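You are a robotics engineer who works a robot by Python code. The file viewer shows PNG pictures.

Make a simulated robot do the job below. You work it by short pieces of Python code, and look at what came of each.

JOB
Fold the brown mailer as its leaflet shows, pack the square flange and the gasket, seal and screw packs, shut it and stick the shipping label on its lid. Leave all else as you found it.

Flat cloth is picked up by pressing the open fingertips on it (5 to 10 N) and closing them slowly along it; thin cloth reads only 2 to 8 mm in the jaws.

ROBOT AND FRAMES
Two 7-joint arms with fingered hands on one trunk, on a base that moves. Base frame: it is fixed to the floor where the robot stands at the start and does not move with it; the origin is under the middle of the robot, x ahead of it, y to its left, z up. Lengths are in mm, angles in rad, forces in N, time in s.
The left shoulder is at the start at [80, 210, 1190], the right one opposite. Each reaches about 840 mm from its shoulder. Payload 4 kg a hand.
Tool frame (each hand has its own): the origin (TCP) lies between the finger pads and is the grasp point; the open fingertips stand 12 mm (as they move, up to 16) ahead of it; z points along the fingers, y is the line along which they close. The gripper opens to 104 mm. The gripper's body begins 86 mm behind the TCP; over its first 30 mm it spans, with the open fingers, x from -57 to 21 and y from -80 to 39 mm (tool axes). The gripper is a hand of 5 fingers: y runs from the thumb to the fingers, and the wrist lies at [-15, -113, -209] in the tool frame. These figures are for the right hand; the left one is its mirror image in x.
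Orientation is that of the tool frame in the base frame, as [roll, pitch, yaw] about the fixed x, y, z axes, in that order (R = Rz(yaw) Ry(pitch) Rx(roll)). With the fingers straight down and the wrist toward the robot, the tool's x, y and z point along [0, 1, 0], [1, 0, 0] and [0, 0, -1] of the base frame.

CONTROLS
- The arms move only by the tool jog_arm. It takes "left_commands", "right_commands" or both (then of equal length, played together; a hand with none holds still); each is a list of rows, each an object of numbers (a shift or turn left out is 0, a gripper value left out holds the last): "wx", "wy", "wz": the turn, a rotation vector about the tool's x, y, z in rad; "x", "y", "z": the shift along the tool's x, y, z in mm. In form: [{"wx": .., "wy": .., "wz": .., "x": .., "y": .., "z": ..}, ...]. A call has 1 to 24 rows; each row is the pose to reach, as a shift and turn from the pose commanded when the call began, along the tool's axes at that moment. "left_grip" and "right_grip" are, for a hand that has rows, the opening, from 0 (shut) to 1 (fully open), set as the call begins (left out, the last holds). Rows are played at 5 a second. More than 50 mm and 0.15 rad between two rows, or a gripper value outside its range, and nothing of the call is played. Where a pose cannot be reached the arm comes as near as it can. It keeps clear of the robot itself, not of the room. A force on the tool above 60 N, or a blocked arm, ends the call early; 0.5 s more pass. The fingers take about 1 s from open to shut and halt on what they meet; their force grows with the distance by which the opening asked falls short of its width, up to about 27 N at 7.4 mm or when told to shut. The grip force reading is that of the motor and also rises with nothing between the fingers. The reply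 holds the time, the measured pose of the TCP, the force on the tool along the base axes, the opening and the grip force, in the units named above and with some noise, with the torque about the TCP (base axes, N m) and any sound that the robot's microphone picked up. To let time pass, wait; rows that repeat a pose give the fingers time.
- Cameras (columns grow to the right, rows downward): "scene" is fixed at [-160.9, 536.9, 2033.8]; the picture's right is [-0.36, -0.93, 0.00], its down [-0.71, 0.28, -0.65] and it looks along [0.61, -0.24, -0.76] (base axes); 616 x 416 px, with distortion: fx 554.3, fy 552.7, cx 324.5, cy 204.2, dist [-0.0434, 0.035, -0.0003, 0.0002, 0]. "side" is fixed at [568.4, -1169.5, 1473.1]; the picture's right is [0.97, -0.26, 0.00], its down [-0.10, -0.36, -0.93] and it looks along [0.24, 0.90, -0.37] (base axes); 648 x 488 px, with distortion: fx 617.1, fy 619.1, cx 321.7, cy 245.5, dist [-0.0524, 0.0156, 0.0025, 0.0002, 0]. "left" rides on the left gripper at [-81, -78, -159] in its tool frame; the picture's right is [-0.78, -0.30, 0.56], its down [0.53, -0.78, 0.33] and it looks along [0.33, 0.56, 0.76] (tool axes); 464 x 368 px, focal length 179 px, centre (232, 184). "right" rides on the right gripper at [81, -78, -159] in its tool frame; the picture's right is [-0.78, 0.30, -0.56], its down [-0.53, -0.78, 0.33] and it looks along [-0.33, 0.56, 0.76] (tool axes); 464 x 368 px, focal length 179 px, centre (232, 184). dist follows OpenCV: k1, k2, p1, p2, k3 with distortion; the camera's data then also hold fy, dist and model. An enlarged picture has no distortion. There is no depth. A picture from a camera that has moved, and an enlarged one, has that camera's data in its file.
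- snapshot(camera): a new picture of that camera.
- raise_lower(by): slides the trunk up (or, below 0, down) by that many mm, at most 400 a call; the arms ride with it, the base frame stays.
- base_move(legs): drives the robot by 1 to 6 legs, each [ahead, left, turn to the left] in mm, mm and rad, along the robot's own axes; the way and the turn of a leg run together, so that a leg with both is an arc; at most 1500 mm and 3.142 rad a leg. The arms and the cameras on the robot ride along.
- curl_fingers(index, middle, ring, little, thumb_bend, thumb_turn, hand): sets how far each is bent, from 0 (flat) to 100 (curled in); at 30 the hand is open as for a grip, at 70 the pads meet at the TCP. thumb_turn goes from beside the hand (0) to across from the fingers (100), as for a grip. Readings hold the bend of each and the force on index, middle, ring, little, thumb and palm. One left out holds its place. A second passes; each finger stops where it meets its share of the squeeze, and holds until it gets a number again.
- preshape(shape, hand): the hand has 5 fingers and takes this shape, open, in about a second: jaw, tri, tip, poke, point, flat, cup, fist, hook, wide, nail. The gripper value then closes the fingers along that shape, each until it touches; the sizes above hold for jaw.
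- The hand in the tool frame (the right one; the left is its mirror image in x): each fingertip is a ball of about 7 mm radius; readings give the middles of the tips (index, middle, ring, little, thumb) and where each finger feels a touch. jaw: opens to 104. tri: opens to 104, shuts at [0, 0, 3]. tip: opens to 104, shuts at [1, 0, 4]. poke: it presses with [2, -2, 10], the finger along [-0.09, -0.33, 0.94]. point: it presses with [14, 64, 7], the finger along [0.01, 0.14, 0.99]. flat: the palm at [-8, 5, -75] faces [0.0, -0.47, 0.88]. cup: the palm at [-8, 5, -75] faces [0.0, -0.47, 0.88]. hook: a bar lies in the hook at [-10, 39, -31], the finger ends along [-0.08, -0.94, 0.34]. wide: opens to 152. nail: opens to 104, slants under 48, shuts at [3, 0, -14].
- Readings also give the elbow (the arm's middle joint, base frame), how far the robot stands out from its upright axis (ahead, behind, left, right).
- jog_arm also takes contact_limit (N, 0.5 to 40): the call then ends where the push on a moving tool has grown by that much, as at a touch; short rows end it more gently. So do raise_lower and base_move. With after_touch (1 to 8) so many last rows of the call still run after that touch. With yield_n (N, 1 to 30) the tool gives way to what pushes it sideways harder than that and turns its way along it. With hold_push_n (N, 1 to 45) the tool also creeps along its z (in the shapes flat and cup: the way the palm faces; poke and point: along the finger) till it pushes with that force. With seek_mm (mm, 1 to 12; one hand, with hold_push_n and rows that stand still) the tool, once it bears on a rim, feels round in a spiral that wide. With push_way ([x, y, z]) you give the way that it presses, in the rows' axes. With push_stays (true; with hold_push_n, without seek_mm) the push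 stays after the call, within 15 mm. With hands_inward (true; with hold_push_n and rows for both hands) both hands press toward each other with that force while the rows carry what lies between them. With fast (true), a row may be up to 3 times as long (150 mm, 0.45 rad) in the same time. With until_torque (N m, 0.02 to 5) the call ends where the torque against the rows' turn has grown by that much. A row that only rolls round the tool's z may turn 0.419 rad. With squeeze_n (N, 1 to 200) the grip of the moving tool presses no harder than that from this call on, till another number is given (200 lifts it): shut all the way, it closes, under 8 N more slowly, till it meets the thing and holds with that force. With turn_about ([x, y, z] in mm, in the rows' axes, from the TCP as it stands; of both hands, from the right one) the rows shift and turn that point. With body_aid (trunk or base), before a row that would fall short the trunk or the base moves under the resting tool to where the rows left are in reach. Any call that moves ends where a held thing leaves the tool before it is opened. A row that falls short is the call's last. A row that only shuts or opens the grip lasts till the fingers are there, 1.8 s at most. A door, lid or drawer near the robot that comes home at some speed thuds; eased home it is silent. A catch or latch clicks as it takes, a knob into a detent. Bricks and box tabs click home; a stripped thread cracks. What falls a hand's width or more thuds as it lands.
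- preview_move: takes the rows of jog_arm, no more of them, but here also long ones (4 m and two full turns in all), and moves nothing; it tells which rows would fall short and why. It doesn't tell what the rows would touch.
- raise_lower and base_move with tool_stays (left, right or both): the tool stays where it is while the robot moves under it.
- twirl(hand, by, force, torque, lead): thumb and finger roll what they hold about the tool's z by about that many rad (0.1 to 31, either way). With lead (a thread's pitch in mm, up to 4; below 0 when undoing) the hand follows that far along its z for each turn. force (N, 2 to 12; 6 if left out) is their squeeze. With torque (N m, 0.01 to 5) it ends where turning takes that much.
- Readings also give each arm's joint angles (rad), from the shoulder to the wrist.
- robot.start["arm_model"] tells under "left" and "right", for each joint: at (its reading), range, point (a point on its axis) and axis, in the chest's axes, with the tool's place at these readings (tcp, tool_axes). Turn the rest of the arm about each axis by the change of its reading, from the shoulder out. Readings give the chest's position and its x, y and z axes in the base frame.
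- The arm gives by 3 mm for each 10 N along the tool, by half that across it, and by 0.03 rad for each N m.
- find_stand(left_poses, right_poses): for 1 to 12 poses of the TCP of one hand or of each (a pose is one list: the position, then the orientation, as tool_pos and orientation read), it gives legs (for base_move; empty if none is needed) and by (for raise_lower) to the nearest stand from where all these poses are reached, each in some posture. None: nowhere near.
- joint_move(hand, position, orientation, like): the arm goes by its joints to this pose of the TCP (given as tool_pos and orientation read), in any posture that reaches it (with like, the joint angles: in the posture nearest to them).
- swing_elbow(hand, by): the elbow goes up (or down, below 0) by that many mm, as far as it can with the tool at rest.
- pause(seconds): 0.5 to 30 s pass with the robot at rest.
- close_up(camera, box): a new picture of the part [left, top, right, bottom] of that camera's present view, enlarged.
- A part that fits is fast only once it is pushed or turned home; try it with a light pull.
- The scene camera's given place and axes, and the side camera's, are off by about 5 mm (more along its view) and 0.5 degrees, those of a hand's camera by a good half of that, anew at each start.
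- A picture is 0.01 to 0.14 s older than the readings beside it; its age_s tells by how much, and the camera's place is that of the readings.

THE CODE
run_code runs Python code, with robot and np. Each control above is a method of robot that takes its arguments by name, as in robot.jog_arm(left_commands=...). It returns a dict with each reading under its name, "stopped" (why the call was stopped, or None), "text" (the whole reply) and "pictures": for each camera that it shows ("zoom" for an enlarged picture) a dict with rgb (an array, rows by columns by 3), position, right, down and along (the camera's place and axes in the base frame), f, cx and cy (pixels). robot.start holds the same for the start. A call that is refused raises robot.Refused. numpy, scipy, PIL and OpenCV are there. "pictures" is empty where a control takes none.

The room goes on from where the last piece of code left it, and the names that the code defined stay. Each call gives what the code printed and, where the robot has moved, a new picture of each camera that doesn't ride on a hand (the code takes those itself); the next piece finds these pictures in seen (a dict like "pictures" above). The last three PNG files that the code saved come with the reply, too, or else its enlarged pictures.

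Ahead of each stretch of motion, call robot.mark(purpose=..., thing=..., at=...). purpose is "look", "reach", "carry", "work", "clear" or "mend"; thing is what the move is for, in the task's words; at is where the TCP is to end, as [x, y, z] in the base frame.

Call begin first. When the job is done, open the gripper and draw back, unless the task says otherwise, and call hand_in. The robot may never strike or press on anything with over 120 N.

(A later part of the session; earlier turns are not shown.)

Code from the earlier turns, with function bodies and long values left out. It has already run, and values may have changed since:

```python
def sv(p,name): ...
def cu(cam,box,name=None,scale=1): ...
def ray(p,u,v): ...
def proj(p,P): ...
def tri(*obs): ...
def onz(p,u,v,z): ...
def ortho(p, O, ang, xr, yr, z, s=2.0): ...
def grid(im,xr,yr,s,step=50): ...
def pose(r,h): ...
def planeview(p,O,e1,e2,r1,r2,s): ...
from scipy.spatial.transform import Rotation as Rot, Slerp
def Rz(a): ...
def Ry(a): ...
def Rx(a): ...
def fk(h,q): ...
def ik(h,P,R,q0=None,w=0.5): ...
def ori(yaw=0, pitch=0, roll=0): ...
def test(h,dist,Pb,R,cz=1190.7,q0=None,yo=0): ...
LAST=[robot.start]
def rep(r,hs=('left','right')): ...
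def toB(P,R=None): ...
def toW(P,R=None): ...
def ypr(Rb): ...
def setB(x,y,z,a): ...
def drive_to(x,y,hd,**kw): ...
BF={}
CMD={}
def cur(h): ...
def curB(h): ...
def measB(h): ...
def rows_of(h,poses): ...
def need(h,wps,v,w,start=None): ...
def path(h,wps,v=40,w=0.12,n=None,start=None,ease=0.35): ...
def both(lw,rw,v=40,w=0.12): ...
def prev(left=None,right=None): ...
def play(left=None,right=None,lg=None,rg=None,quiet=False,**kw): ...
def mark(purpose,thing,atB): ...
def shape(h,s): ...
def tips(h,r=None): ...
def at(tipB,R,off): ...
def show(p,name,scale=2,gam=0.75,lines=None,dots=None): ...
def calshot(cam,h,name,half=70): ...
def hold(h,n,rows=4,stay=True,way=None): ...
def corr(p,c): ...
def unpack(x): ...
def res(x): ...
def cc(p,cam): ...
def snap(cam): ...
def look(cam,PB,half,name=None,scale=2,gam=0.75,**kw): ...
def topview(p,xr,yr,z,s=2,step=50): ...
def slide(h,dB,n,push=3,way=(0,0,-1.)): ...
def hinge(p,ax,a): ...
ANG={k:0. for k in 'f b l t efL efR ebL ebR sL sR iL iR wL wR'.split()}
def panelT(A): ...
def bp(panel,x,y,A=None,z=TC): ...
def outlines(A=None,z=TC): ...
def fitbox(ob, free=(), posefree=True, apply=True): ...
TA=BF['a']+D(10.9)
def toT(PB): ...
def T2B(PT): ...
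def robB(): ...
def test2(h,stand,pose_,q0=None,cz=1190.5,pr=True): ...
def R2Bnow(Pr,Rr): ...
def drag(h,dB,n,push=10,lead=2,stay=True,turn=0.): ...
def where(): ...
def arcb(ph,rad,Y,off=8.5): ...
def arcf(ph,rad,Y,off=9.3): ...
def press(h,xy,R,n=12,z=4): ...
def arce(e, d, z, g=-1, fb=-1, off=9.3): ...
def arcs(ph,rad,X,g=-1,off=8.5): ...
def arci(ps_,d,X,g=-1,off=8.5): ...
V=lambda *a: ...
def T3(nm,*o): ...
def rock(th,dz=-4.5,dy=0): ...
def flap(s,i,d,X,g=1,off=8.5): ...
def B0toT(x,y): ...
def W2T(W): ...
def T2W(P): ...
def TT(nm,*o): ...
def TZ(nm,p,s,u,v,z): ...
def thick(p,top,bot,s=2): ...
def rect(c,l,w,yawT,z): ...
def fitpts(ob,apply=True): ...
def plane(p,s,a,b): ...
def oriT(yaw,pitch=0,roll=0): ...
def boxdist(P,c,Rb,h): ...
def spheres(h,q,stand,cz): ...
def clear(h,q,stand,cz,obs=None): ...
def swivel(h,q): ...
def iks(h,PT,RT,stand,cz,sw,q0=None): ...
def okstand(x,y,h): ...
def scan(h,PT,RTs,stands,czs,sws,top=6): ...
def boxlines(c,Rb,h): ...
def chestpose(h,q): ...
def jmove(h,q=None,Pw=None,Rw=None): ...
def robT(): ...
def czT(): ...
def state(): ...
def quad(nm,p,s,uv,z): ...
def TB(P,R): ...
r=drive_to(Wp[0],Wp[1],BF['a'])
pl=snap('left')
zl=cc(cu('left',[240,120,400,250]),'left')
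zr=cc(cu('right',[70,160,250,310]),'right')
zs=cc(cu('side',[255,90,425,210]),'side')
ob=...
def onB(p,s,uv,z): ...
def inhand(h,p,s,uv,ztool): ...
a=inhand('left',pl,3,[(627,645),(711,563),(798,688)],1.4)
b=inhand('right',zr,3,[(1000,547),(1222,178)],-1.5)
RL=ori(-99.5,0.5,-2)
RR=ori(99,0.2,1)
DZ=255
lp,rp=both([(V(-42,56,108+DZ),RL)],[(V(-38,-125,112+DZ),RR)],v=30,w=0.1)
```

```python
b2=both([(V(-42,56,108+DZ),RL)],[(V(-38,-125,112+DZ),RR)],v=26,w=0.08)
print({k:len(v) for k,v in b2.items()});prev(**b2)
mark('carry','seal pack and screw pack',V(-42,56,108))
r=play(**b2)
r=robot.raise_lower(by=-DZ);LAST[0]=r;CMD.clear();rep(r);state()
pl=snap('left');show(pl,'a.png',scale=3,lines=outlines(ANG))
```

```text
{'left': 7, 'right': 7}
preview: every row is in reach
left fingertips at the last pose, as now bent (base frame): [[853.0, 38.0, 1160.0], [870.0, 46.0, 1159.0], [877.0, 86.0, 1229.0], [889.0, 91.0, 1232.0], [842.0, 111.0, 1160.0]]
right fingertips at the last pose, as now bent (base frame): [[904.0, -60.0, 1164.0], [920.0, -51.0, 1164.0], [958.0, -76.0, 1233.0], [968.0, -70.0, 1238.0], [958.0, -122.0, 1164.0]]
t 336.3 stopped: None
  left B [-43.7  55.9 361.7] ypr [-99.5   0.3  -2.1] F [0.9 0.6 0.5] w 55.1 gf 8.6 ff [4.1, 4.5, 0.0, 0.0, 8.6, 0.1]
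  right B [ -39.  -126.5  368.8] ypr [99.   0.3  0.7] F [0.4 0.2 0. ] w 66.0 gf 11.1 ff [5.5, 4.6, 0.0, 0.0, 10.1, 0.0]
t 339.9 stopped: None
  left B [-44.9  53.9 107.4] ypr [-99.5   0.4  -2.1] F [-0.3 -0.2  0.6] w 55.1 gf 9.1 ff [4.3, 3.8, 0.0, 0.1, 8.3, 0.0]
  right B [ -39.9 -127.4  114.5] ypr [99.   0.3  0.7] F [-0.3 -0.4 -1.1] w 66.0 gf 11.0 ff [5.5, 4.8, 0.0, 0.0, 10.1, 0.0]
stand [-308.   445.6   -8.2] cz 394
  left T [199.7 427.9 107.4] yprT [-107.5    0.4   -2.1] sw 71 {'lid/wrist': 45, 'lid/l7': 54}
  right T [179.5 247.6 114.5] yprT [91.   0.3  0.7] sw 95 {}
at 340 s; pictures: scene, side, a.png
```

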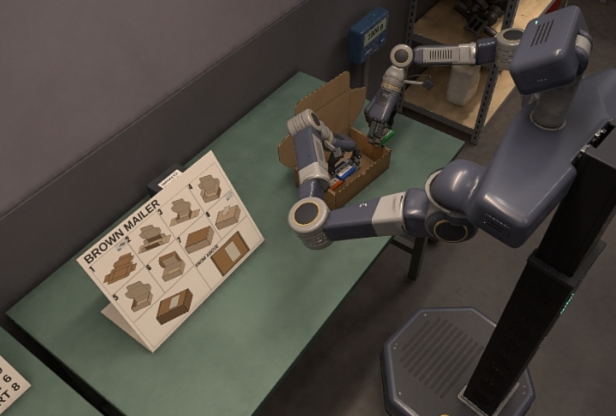

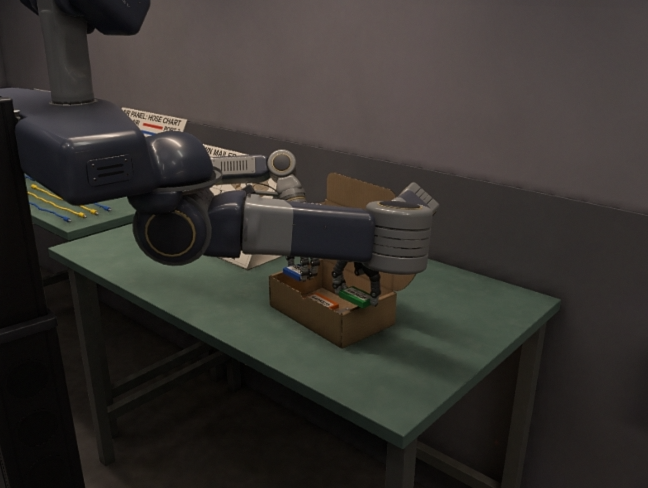

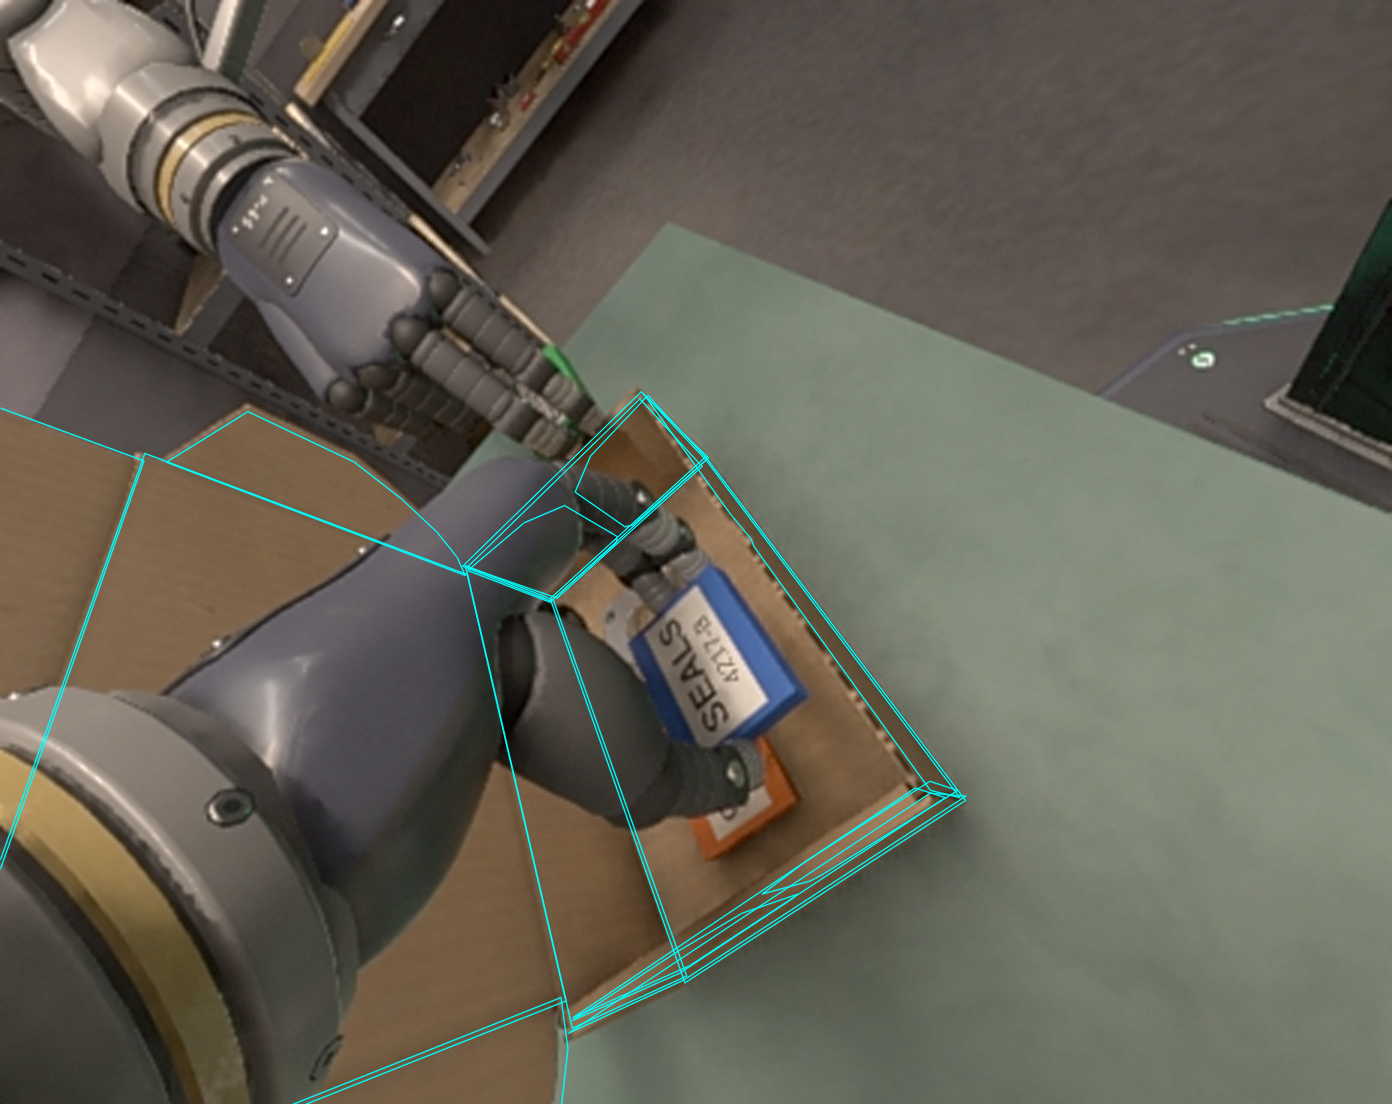

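```python
print(onB(pl,3,[(915,785),(645,405),(800,796),(762,738)],78)[:2],onB(pl,3,[(797,794),(762,738)],11))
mark('carry','seal pack',V(-44,50,15))
r=play(left=path('left',[(V(-41,51,65),RL),(V(-43,50,28),RL)],v=18))
pl=snap('left');show(pl,'a.png',scale=3)
pr=snap('right');show(pr,'b.png',scale=3)
```

```text
[[ -77.5  119.7   78. ]
 [ -77.4 -112.7   78. ]] [[-19.2  87.9  11. ]
 [-17.5  57.3  11. ]]
t 341.6 stopped: None
  left B [-41.6  50.5  27.6] ypr [-99.5   0.4  -2.1] F [-0.8 -0.1 -0.2] w 55.1 gf 9.2 ff [4.3, 3.9, 0.0, 0.1, 8.2, 0.1]
at 342 s; pictures: scene, side, a.png, b.png
```

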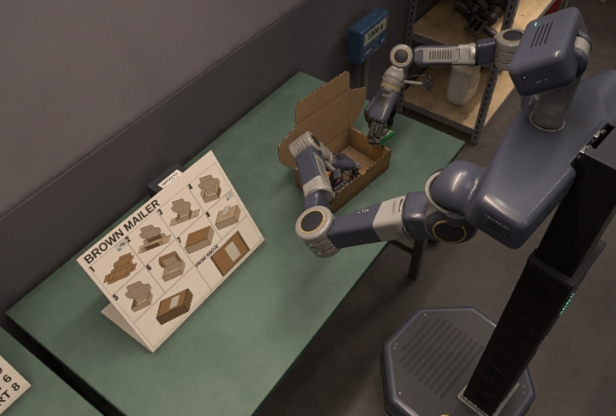

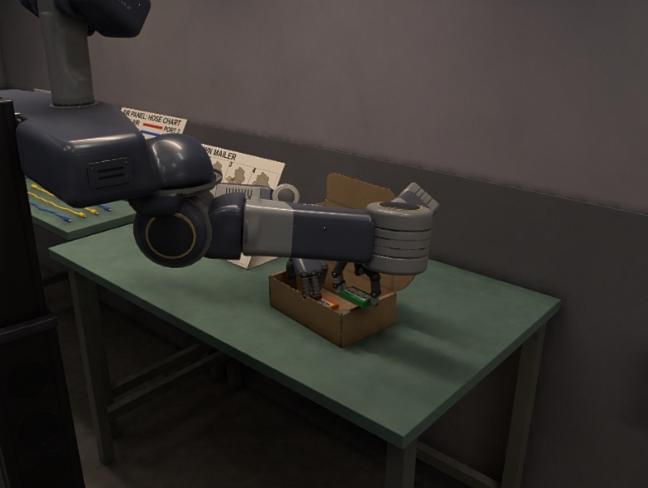

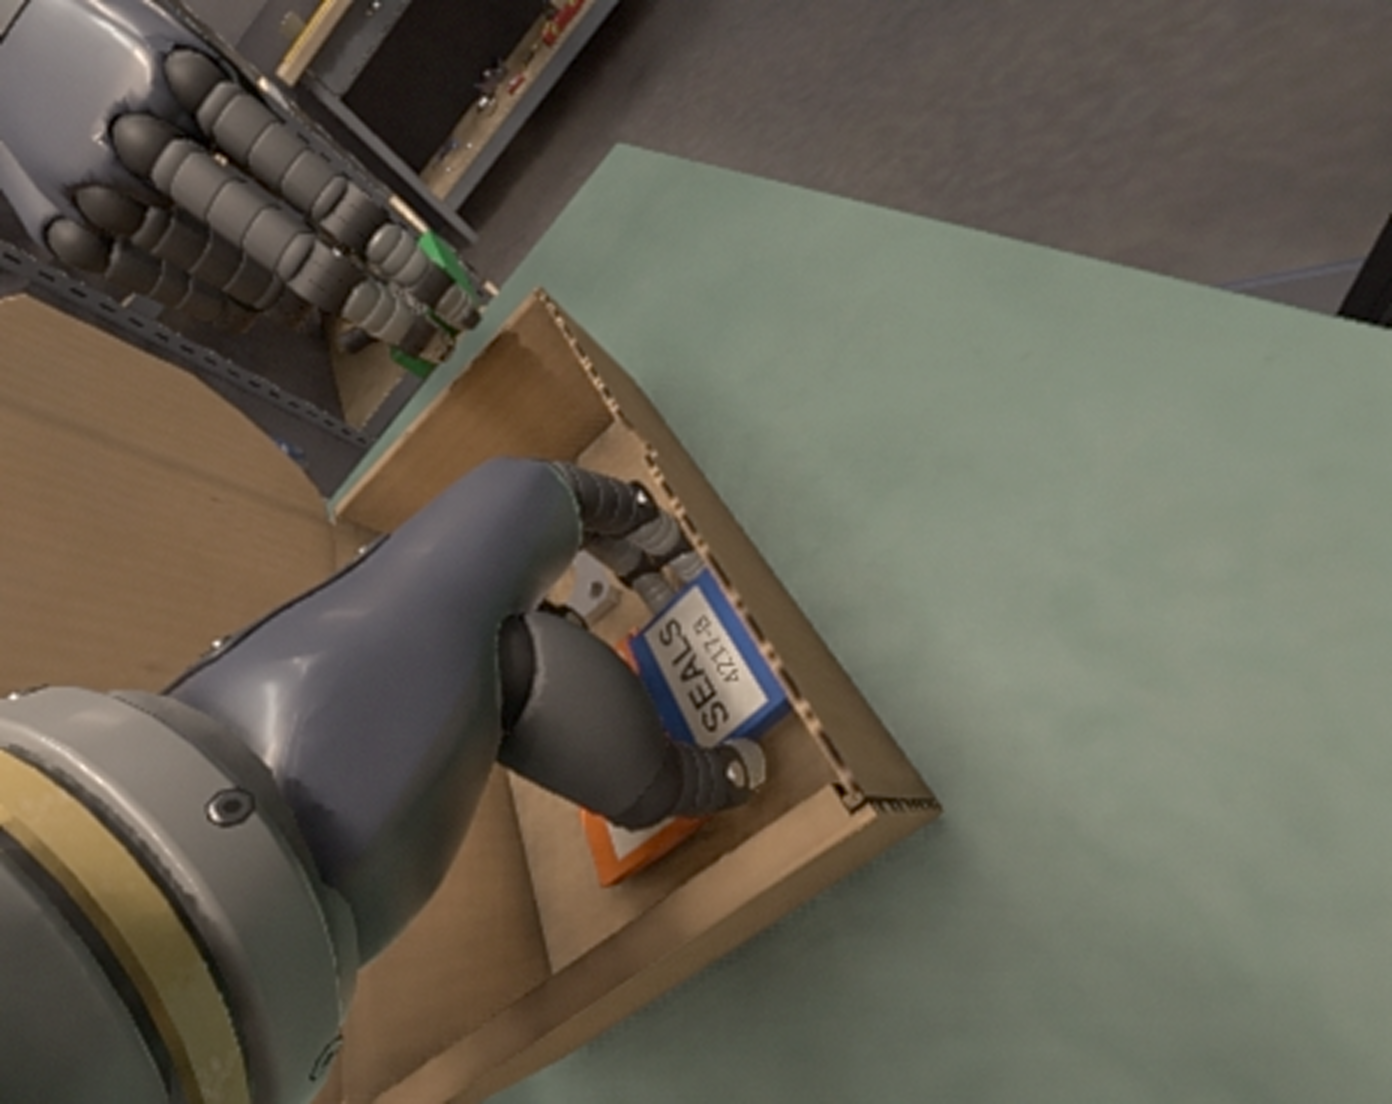

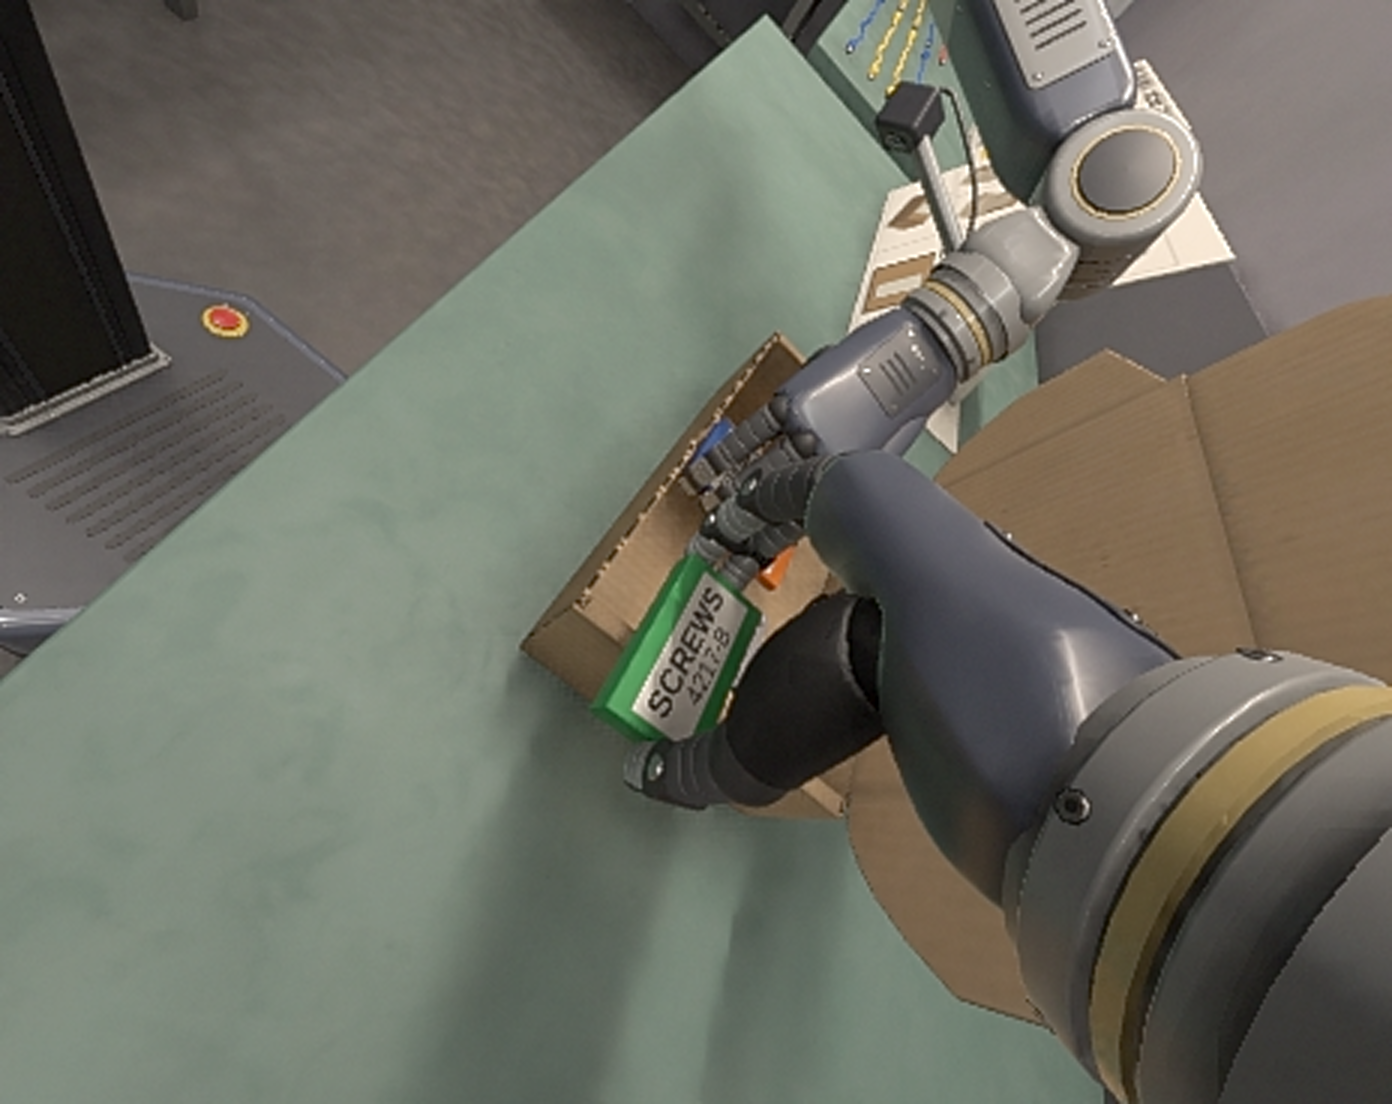

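```python
RL2=ori(-100.5,0.5,-1.5)
r=play(left=path('left',[(V(-46,50,24),RL2),(V(-46.3,50,10),RL2)],v=3.5,ease=0),contact_limit=2.5)
print(tips('left')[[0,1,4]])
pl=snap('left');show(pl,'a.png',scale=3)
```

```text
off left 5.5 0.007
t 343.4 stopped: stopped in row 6 (left hand): the force on the tool changed by as much as was asked; the commanded pose now lies on the row's line, as far along as the tool got
  left B [-44.4  51.2  15. ] ypr [-100.3    0.7   -1.2] F [-0.6  0.3 -0.4] w 53.9 gf 9.0 ff [4.4, 4.1, 0.0, 0.0, 8.3, 0.0]
[[-60.1   17.69  11.31]
 [-41.38  17.85  10.99]
 [-37.49  88.51  12.36]]
at 343 s; pictures: scene, side, a.png
```

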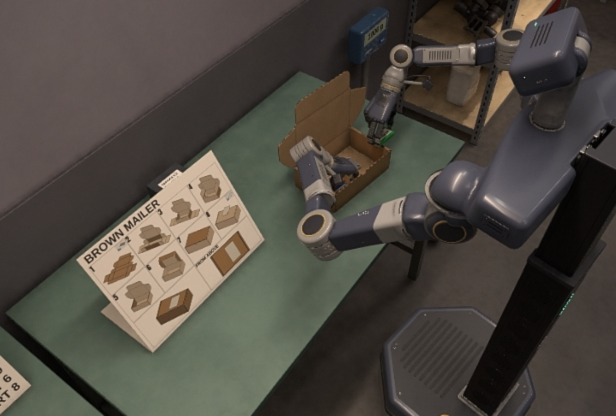

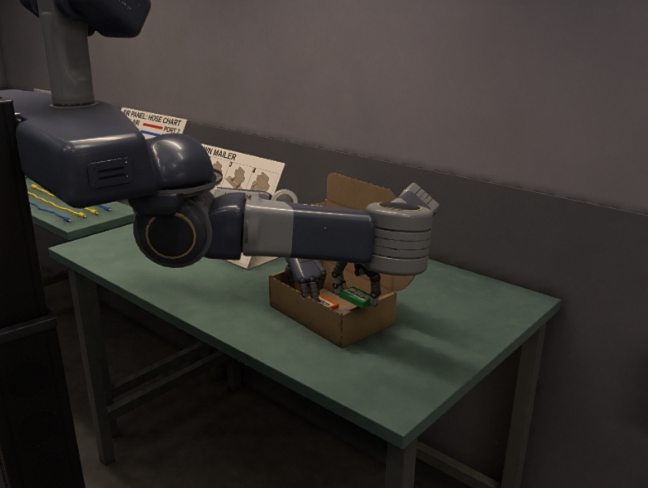

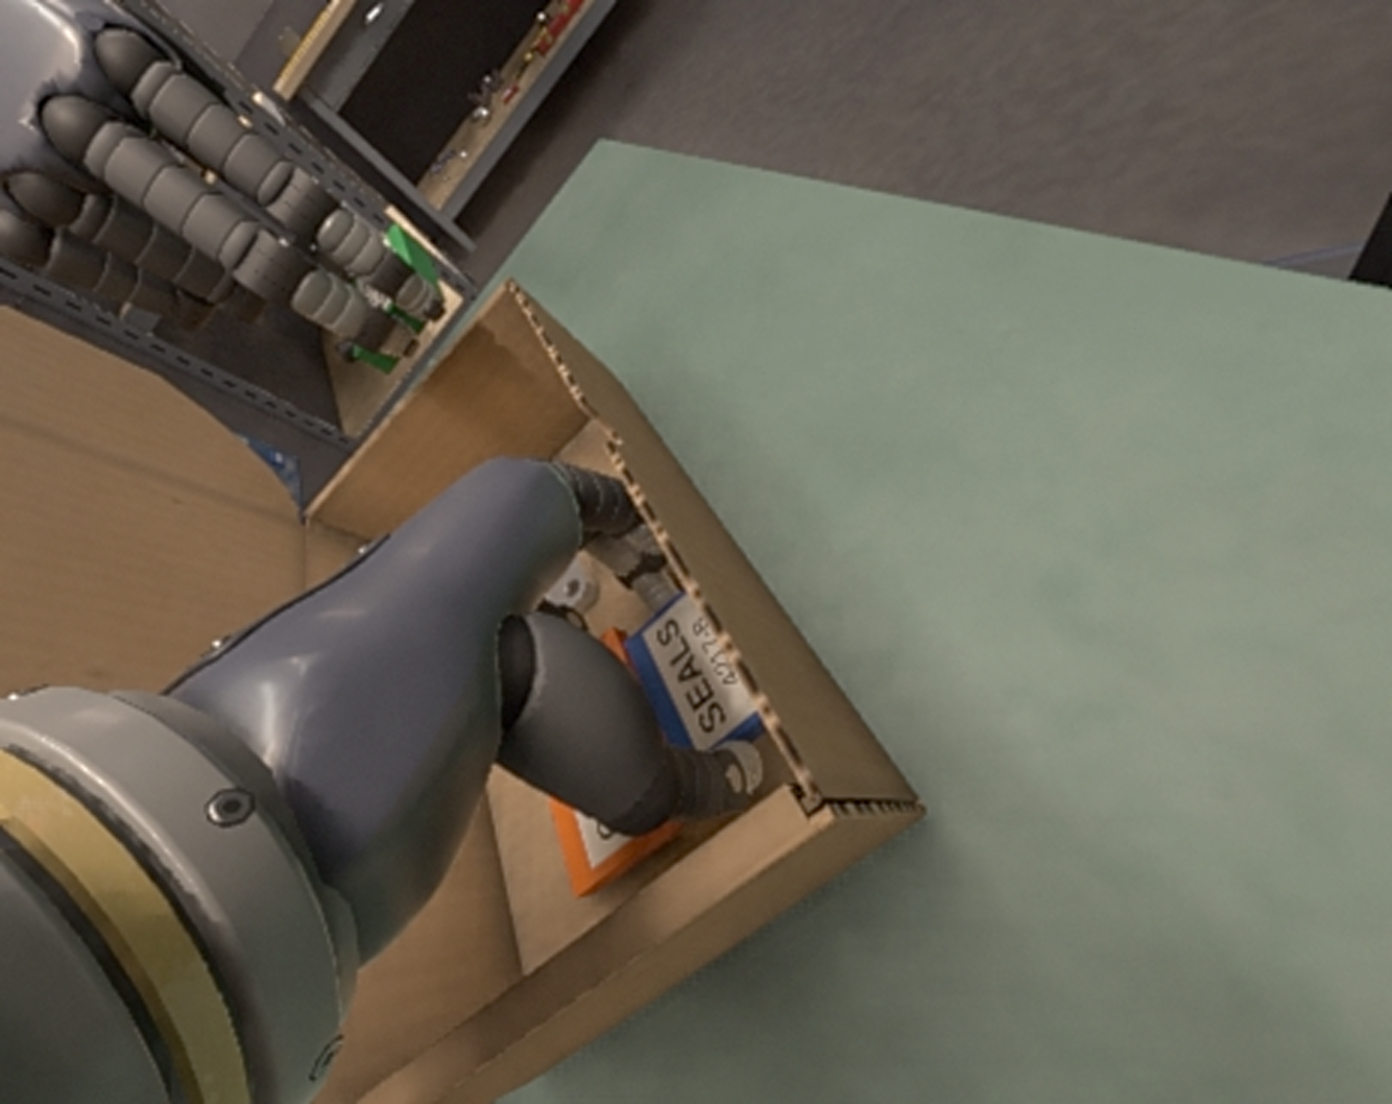

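```python
zl=cc(cu('left',[180,175,280,265]),'left');show(zl,'a.png',scale=3,gam=0.6)
zr=cc(cu('right',[195,115,295,205]),'right');show(zr,'b.png',scale=3,gam=0.6)
ps=look('scene',[-20,40,20],90,'c.png',scale=2,gam=0.6)
```

```text
at 343 s; pictures: a.png, b.png, c.png
```

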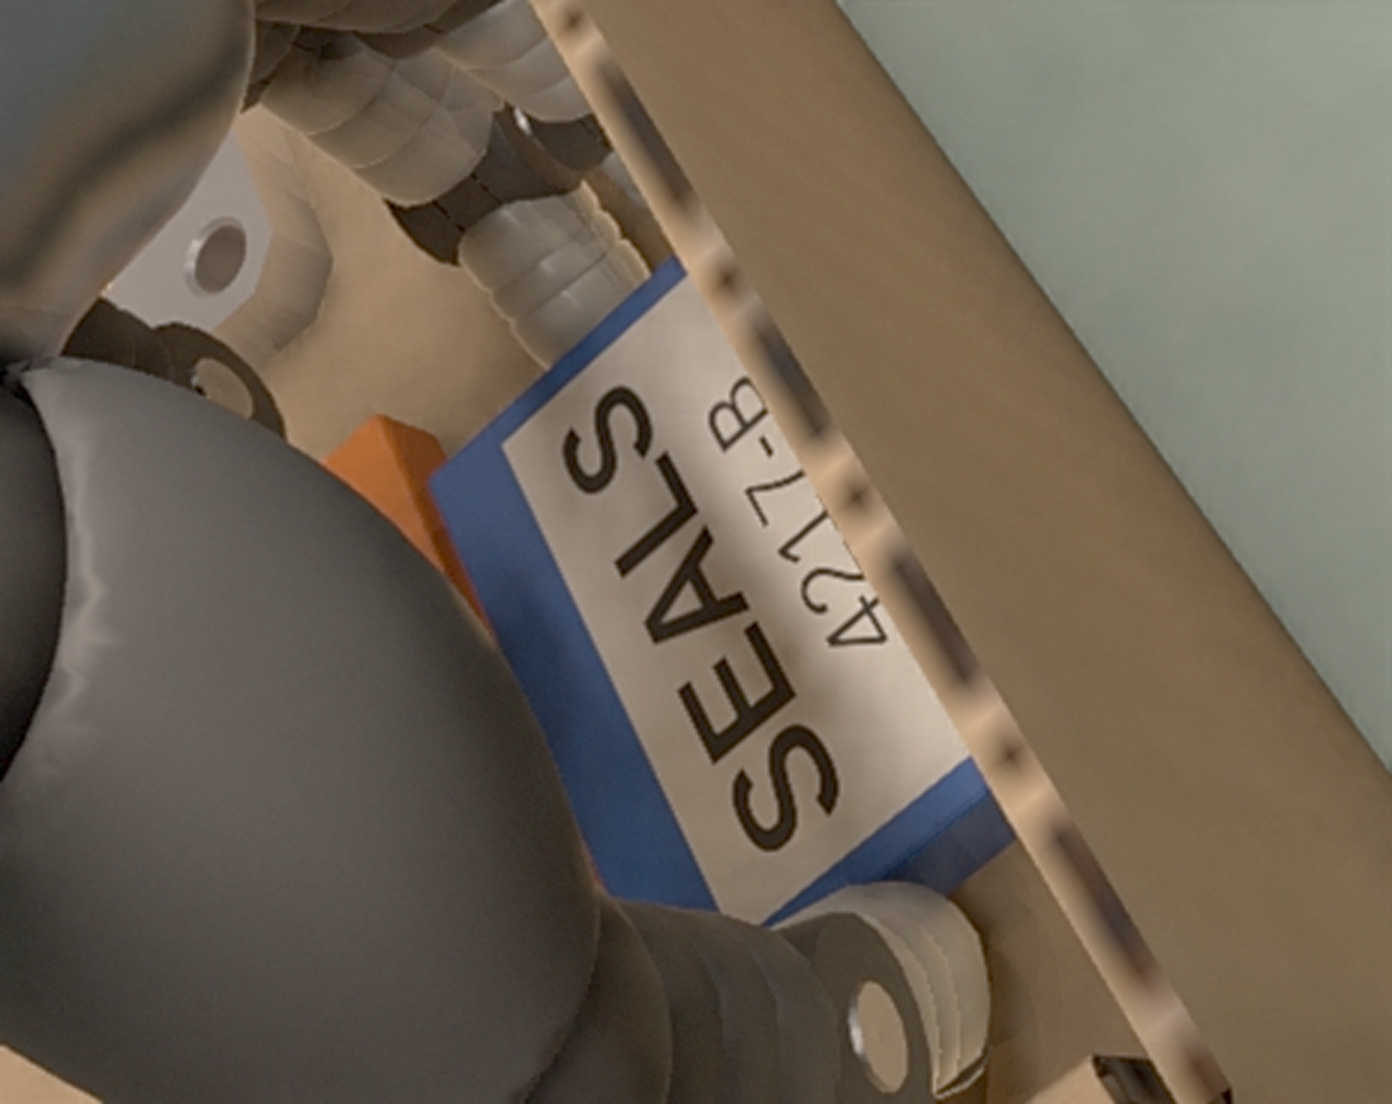

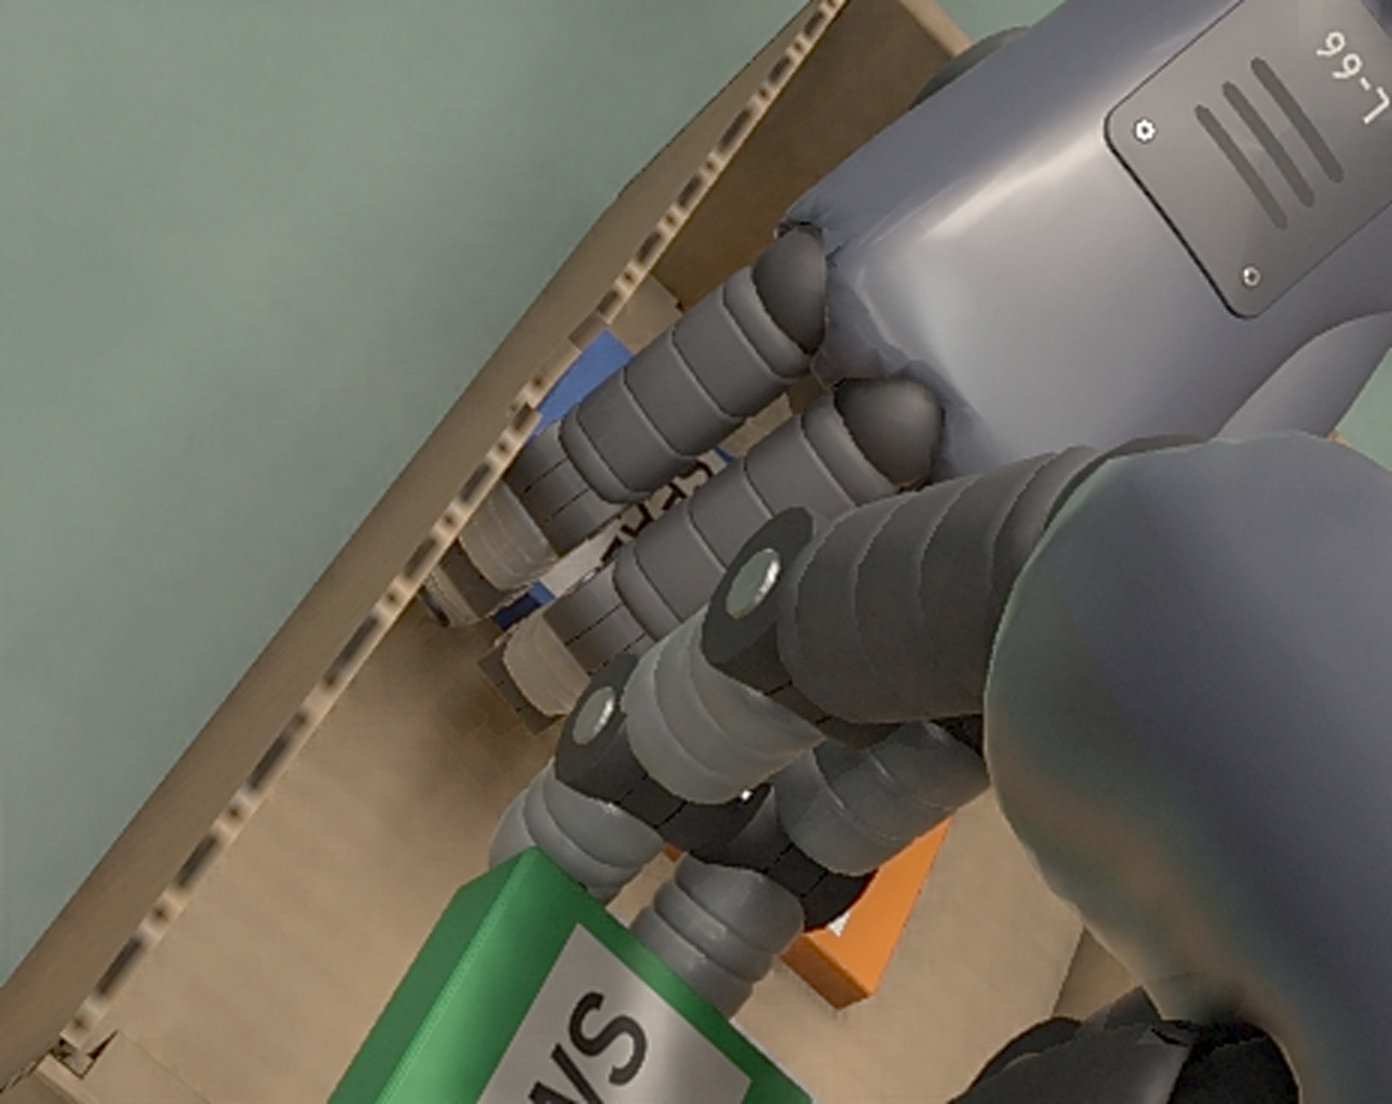

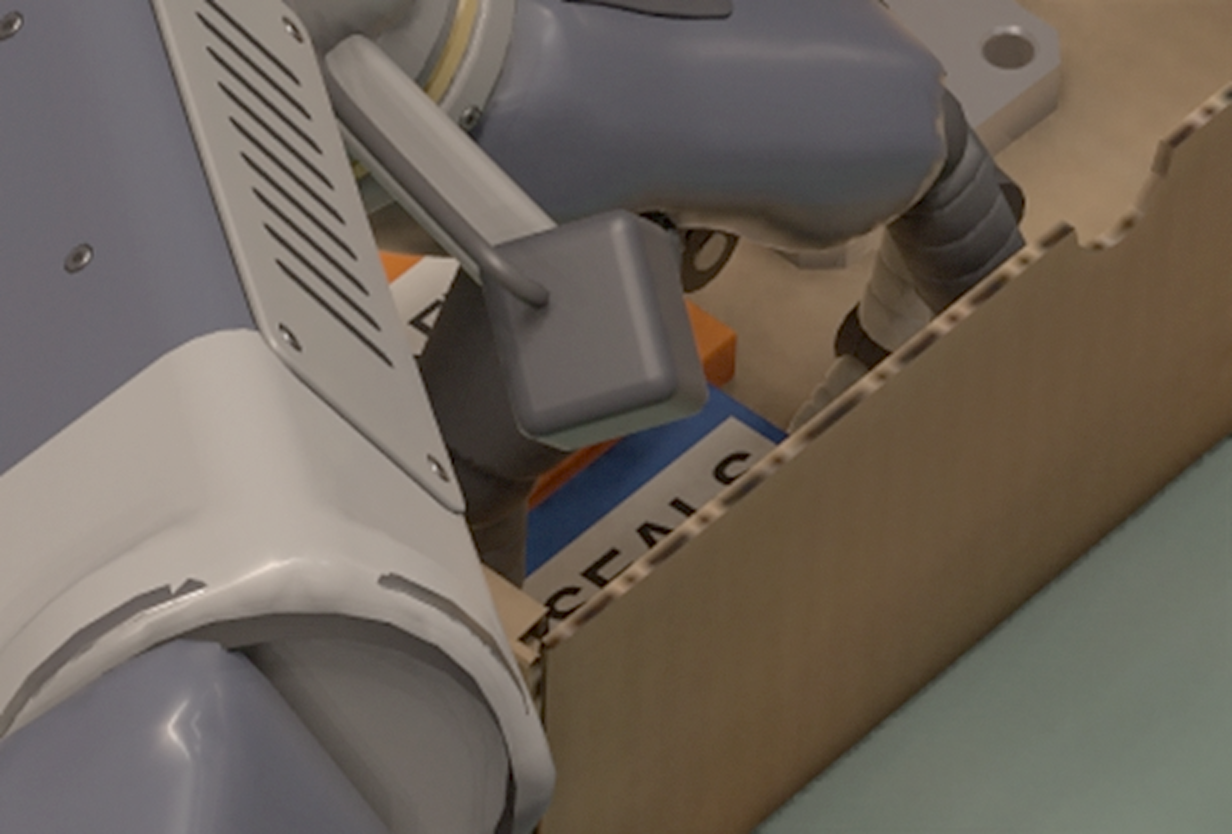

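```python
print('seals',onB(zl,3,[(430,483),(603,890),(682,257),(988,790),(850,880)],13.6))
print('gask',onB(zl,3,[(382,416),(440,560)],10.9),onB(zl,3,[(437,440)],2.6))
print('scene: seals back edge',onB(ps,2,[(530,510),(620,440),(712,386)],13.6),'gask',onB(ps,2,[(735,335)],10.9),onB(ps,2,[(735,378)],2.6))
print('front top',onB(zl,3,[(570,20),(1185,1050)],78),onB(ps,2,[(555,635),(1225,95)],78),'bottom',onB(zl,3,[(835,0),(1392,770)],0),onB(ps,2,[(760,830),(1232,432)],0))
```

```text
seals [[-21.2  23.   13.6]
 [-20.2  67.6  13.6]
 [-55.4  22.8  13.6]
 [-54.7  81.5  13.6]
 [-40.8  80.3  13.6]]
gask [[-17.8  10.5  10.9]
 [-17.2  28.8  10.9]] [[-18.   11.2   2.6]]
scene: seals back edge [[-19.5  58.7  13.6]
 [-19.8  39.1  13.6]
 [-22.5  21.6  13.6]] gask [[-16.5   9.4  10.9]] [[-17.4  10.    2.6]]
front top [[-78.5  50.9  78. ]
 [-78.2 120.2  78. ]] [[-76.8 118.5  78. ]
 [-77.3 -25.7  78. ]] bottom [[-79.4   1.1   0. ]
 [-79.3  94.9   0. ]] [[-78.3  73.4   0. ]
 [-77.8 -34.5   0. ]]
at 343 s; pictures: none, as the robot has not moved
```

```python
def RW(h,al,be,rot=0):
    m=1 if h=='left' else -1;a=np.radians(al);b=np.radians(be)
    y=V(np.cos(a),m*np.sin(a),0);z=V(np.sin(a),-m*np.cos(a),0)*np.cos(b)+V(0,0,-np.sin(b))
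    return Rot.from_rotvec([0,-np.radians(rot),0]).as_matrix()@np.array([np.cross(y,z),y,z]).T
HX,HZ=77.7,78.
def lidpt(s,n,phi):   # s along the lid, n toward its inner side
    f=np.radians(phi);return HX-s*np.sin(f)-n*np.cos(f),HZ+s*np.cos(f)-n*np.sin(f)
def wingP(h,th,phi,w=42,s=112):
    m=1 if h=='left' else -1;t=np.radians(th);x,z=lidpt(s,w*np.sin(t),phi);return V(x,m*(113.6+w*np.cos(t)),z)
def tuckP(th,phi,d,Y=0,off=0):
    t=np.radians(th);x,z=lidpt(155+d*np.cos(t)+off*np.sin(t),d*np.sin(t)-off*np.cos(t),phi);return V(x,Y,z)
def chk(h,PB,RB,sws=(30,55,80),cz=None):
    st=robT();out=[]
    for sw in sws:
        q,e=iks(h,toT(PB),Rz(BF['a']-TA)@RB,st,cz or czT(),sw);n,C,rr=spheres(h,q,st,cz or czT())
        out.append((sw,round(e,1),q.round(2).tolist(),T2B(C[6]).round(0).tolist()))
    print(h,np.round(PB));[print('   ',o) for o in out]
chk('left',wingP('left',0,0),RW('left',15,20))
chk('left',wingP('left',92,0),RW('left',65,20))
chk('left',wingP('left',92,42),RW('left',65,20,20))
chk('right',tuckP(0,0,42),ori(0,15),(30,60,95))
chk('right',tuckP(100,0,42),ori(0,75),(30,60,95))
```

```text
left [ 78. 156. 190.]
    (30, np.float64(0.0), [0.84, 0.66, -0.87, 1.42, 1.32, -0.79, 0.55], [-366.0, 351.0, 147.0])
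    (55, np.float64(0.0), [1.02, 0.92, -1.33, 1.42, 1.62, -0.51, 0.59], [-365.0, 421.0, 205.0])
    (80, np.float64(0.0), [1.04, 1.2, -1.67, 1.42, 2.19, -0.24, 0.34], [-347.0, 462.0, 285.0])
left [ 36. 112. 190.]
    (30, np.float64(0.0), [0.62, 0.49, -1.29, 1.84, 2.53, 1.24, -0.73], [-371.0, 304.0, 123.0])
    (55, np.float64(0.0), [0.68, 0.83, -1.61, 1.84, 2.72, 1.41, -0.42], [-311.0, 366.0, 189.0])
    (80, np.float64(5.4), [0.63, 1.15, -1.82, 1.84, -0.19, -1.5, 3.0], [-260.0, 388.0, 274.0])
left [-28. 112. 133.]
    (30, np.float64(0.0), [1.25, 0.39, -2.14, 1.69, 1.79, 1.14, -0.0], [-448.0, 333.0, 117.0])
    (55, np.float64(0.0), [0.91, 0.67, -2.13, 1.69, 2.05, 1.44, 0.11], [-364.0, 373.0, 162.0])
    (80, np.float64(0.0), [0.64, 0.93, -2.24, 1.69, 2.34, 1.71, 0.3], [-282.0, 372.0, 223.0])
right [ 78.   0. 275.]
    (30, np.float64(0.0), [-0.11, 1.11, -0.59, 1.38, 0.04, -1.59, 0.64], [-213.0, -194.0, 242.0])
    (60, np.float64(0.0), [0.13, 1.35, -1.07, 1.38, 0.45, -1.51, 0.96], [-187.0, -266.0, 317.0])
    (95, np.float64(0.0), [0.23, 1.72, -1.55, 1.38, 0.87, -1.28, 1.27], [-189.0, -297.0, 437.0])
right [ 36.   0. 226.]
    (30, np.float64(0.0), [0.28, 0.46, -1.24, 1.53, 1.62, 0.97, -1.44], [-356.0, -263.0, 119.0])
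    (60, np.float64(0.0), [0.35, 0.82, -1.67, 1.53, 1.96, 1.32, -1.35], [-273.0, -305.0, 187.0])
    (95, np.float64(0.0), [0.21, 1.22, -2.05, 1.53, 2.39, 1.67, -1.12], [-199.0, -288.0, 297.0])
at 343 s; pictures: none, as the robot has not moved
```

```python
def track(h,poses,sw,q0,cz=None):
    st=robT();q=np.array(q0,float);Q=[];E=[]
    for PB,RB in poses:
        q,e=iks(h,toT(PB),Rz(BF['a']-TA)@RB,st,cz or czT(),sw,q0=q);Q.append(q);E.append(e)
    Q=np.array(Q);print(h,sw,'err %.1f'%max(E),'maxstep',np.abs(np.diff(Q,axis=0)).max(0).round(2),'min|q6| %.2f'%np.abs(Q[:,5]).min(),'first',Q[0,4:].round(2),'last',Q[-1,4:].round(2),'q7max %.2f'%np.abs(Q[:,6]).max());return Q
def Wposes(h,be=20,rot=20):
    ps_=[(wingP(h,t,0),RW(h,a,be)) for t,a in zip(np.linspace(0,94,16),np.interp(np.linspace(0,94,16),[0,10,40,94],[15,30,58,65]))]
    ps_+=[(wingP(h,94,f),RW(h,65,be,rot*f/42)) for f in np.linspace(6,42,7)]
    return ps_
for be,rot in ((20,20),(30,25)):
  for sw in (15,30,45,60):
    track('left',Wposes('left',be,rot),sw,[0.9,0.8,-1.1,1.42,1.4,-0.7,0.55])
for sw in (30,60,95):
    track('right',[(tuckP(t,0,42),ori(0,p)) for t,p in zip(np.linspace(0,100,12),np.linspace(15,75,12))],sw,[0.1,1.3,-1,1.4,0.4,-1.5,0.9])
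```

```text
left 15 err 9.6 maxstep [0.25 0.09 0.28 0.15 0.27 0.13 0.26] min|q6| 0.72 first [ 1.17 -0.95  0.48] last [-1.44 -0.95  3.  ] q7max 3.00
left 30 err 14.5 maxstep [0.11 0.07 0.14 0.15 0.36 0.13 0.35] min|q6| 0.63 first [ 1.32 -0.79  0.55] last [-1.28 -1.13  3.  ] q7max 3.00
left 45 err 23.1 maxstep [0.07 0.05 0.1  0.15 0.48 0.16 0.48] min|q6| 0.51 first [ 1.49 -0.62  0.59] last [-1.12 -1.29  3.  ] q7max 3.00
left 60 err 35.2 maxstep [0.08 0.04 0.08 0.15 0.67 0.18 0.69] min|q6| 0.35 first [ 1.69 -0.45  0.58] last [-0.98 -1.42  3.  ] q7max 3.00
left 15 err 0.0 maxstep [0.28 0.08 0.31 0.14 0.24 0.08 0.24] min|q6| 0.95 first [ 0.96 -1.06  0.57] last [-1.4  -0.99  2.92] q7max 2.92
left 30 err 0.0 maxstep [0.13 0.06 0.17 0.14 0.29 0.11 0.3 ] min|q6| 0.85 first [ 1.1  -0.91  0.67] last [-1.26 -1.18  2.97] q7max 2.97
left 45 err 6.1 maxstep [0.07 0.04 0.12 0.14 0.36 0.14 0.39] min|q6| 0.71 first [ 1.23 -0.75  0.77] last [-1.09 -1.36  3.  ] q7max 3.00
left 60 err 19.1 maxstep [0.07 0.05 0.09 0.14 0.48 0.16 0.51] min|q6| 0.57 first [ 1.36 -0.58  0.85] last [-0.93 -1.49  3.  ] q7max 3.00
right 30 err 0.0 maxstep [0.06 0.08 0.09 0.1  0.2  0.08 0.18] min|q6| 0.97 first [ 0.04 -1.59  0.64] last [-1.53 -0.97  1.7 ] q7max 1.70
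right 60 err 0.0 maxstep [0.03 0.06 0.07 0.1  0.17 0.03 0.11] min|q6| 1.31 first [ 0.45 -1.51  0.96] last [-1.18 -1.32  1.79] q7max 1.79
right 95 err 0.0 maxstep [0.02 0.06 0.06 0.1  0.16 0.05 0.1 ] min|q6| 1.28 first [ 0.87 -1.28  1.27] last [-0.75 -1.67  2.03] q7max 2.03
at 343 s; pictures: none, as the robot has not moved
```

```python
def Wposes(h,be=20,rot=20,ae=65,fe=42):
    T_=np.linspace(0,94,12)
    ps_=[(wingP(h,t,0),RW(h,a,be)) for t,a in zip(T_,np.interp(T_,[0,10,40,94],[15,30,min(55,ae),ae]))]
    ps_+=[(wingP(h,94,f),RW(h,ae,be,rot*f/fe)) for f in np.linspace(fe/5,fe,5)]
    return ps_
for be,rot,ae,fe in ((30,15,62,36),(25,10,62,36),(35,22,60,36),(25,15,55,36),(20,0,62,36)):
  for sw in (20,40):
    print((be,rot,ae,fe),end=' ');track('left',Wposes('left',be,rot,ae,fe),sw,[0.9,0.8,-1.1,1.42,1.4,-0.7,0.55])
```

```text
(30, 15, 62, 36) left 20 err 0.0 maxstep [0.23 0.1  0.27 0.19 0.35 0.09 0.36] min|q6| 0.92 first [ 1.01 -1.01  0.6 ] last [-1.02 -1.02  2.57] q7max 2.57
(30, 15, 62, 36) left 40 err 0.0 maxstep [0.1  0.07 0.14 0.19 0.47 0.14 0.49] min|q6| 0.76 first [ 1.19 -0.8   0.74] last [-0.88 -1.25  2.74] q7max 2.74
(25, 10, 62, 36) left 20 err 0.0 maxstep [0.2  0.11 0.23 0.19 0.37 0.12 0.37] min|q6| 0.81 first [ 1.11 -0.95  0.56] last [-0.98 -1.01  2.57] q7max 2.57
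(25, 10, 62, 36) left 40 err 0.0 maxstep [0.08 0.07 0.13 0.19 0.52 0.14 0.54] min|q6| 0.65 first [ 1.3  -0.74  0.67] last [-0.86 -1.23  2.76] q7max 2.76
(35, 22, 60, 36) left 20 err 0.0 maxstep [0.27 0.09 0.31 0.18 0.33 0.09 0.35] min|q6| 0.97 first [ 0.92 -1.07  0.64] last [-1.11 -0.97  2.6 ] q7max 2.60
(35, 22, 60, 36) left 40 err 0.0 maxstep [0.12 0.06 0.17 0.18 0.42 0.13 0.45] min|q6| 0.87 first [ 1.09 -0.88  0.79] last [-0.97 -1.21  2.76] q7max 2.76
(25, 15, 55, 36) left 20 err 0.0 maxstep [0.25 0.11 0.28 0.19 0.37 0.12 0.37] min|q6| 0.74 first [ 1.11 -0.95  0.56] last [-1.09 -0.74  2.65] q7max 2.65
(25, 15, 55, 36) left 40 err 0.0 maxstep [0.11 0.07 0.15 0.19 0.52 0.14 0.54] min|q6| 0.65 first [ 1.3  -0.74  0.67] last [-1.   -0.98  2.83] q7max 2.83
(20, 0, 62, 36) left 20 err 0.0 maxstep [0.15 0.11 0.17 0.2  0.38 0.16 0.38] min|q6| 0.69 first [ 1.22 -0.9   0.5 ] last [-0.8  -1.07  2.44] q7max 2.44
(20, 0, 62, 36) left 40 err 0.0 maxstep [0.09 0.07 0.15 0.2  0.57 0.15 0.58] min|q6| 0.55 first [ 1.43 -0.68  0.58] last [-0.69 -1.26  2.67] q7max 2.67
at 343 s; pictures: none, as the robot has not moved
```

```python
P,R=curB('left')
R15=RW('left',15,30);PRE=wingP('left',0,0)-R15[:,2]*66
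print(PRE)
from scipy.spatial.transform import Slerp
def mix(Ra,Rb,u): return Slerp([0,1],Rot.from_matrix([Ra,Rb]))(u).as_matrix()
lp=[(P,R)]*3+path('left',[(P+V(2,0,35),R),(V(-37,55,104),R)],v=28,ease=0.2)
lp+=path('left',[(V(-25,150,165),mix(R,R15,0.42)),(V(15,218,212),mix(R,R15,0.8)),(PRE,R15)],v=40,w=0.135,start=lp[-1],ease=0.2)
P2,R2=curB('right')
n0=9
rp=[(P2,R2)]*n0+path('right',[(V(-39,-55,108),RR),(V(-40,-45,70),RR),(V(-42,-44,28),RR)],n=len(lp)-n0)
print(len(lp),len(rp));prev(left=lp,right=rp)
for a,b in zip(lp,rp): print(a[0].round(0),b[0].round(0))
```

```text
[ 62.91 210.81 223.  ]
25 25
Traceback (most recent call last):
  File "code187", line 11, in <module>
    print(len(lp),len(rp));prev(left=lp,right=rp)
                           ~~~~^^^^^^^^^^^^^^^^^^
Refused: the rows must be a list of 1 to 24 entries
at 343 s; pictures: none, as the robot has not moved
```

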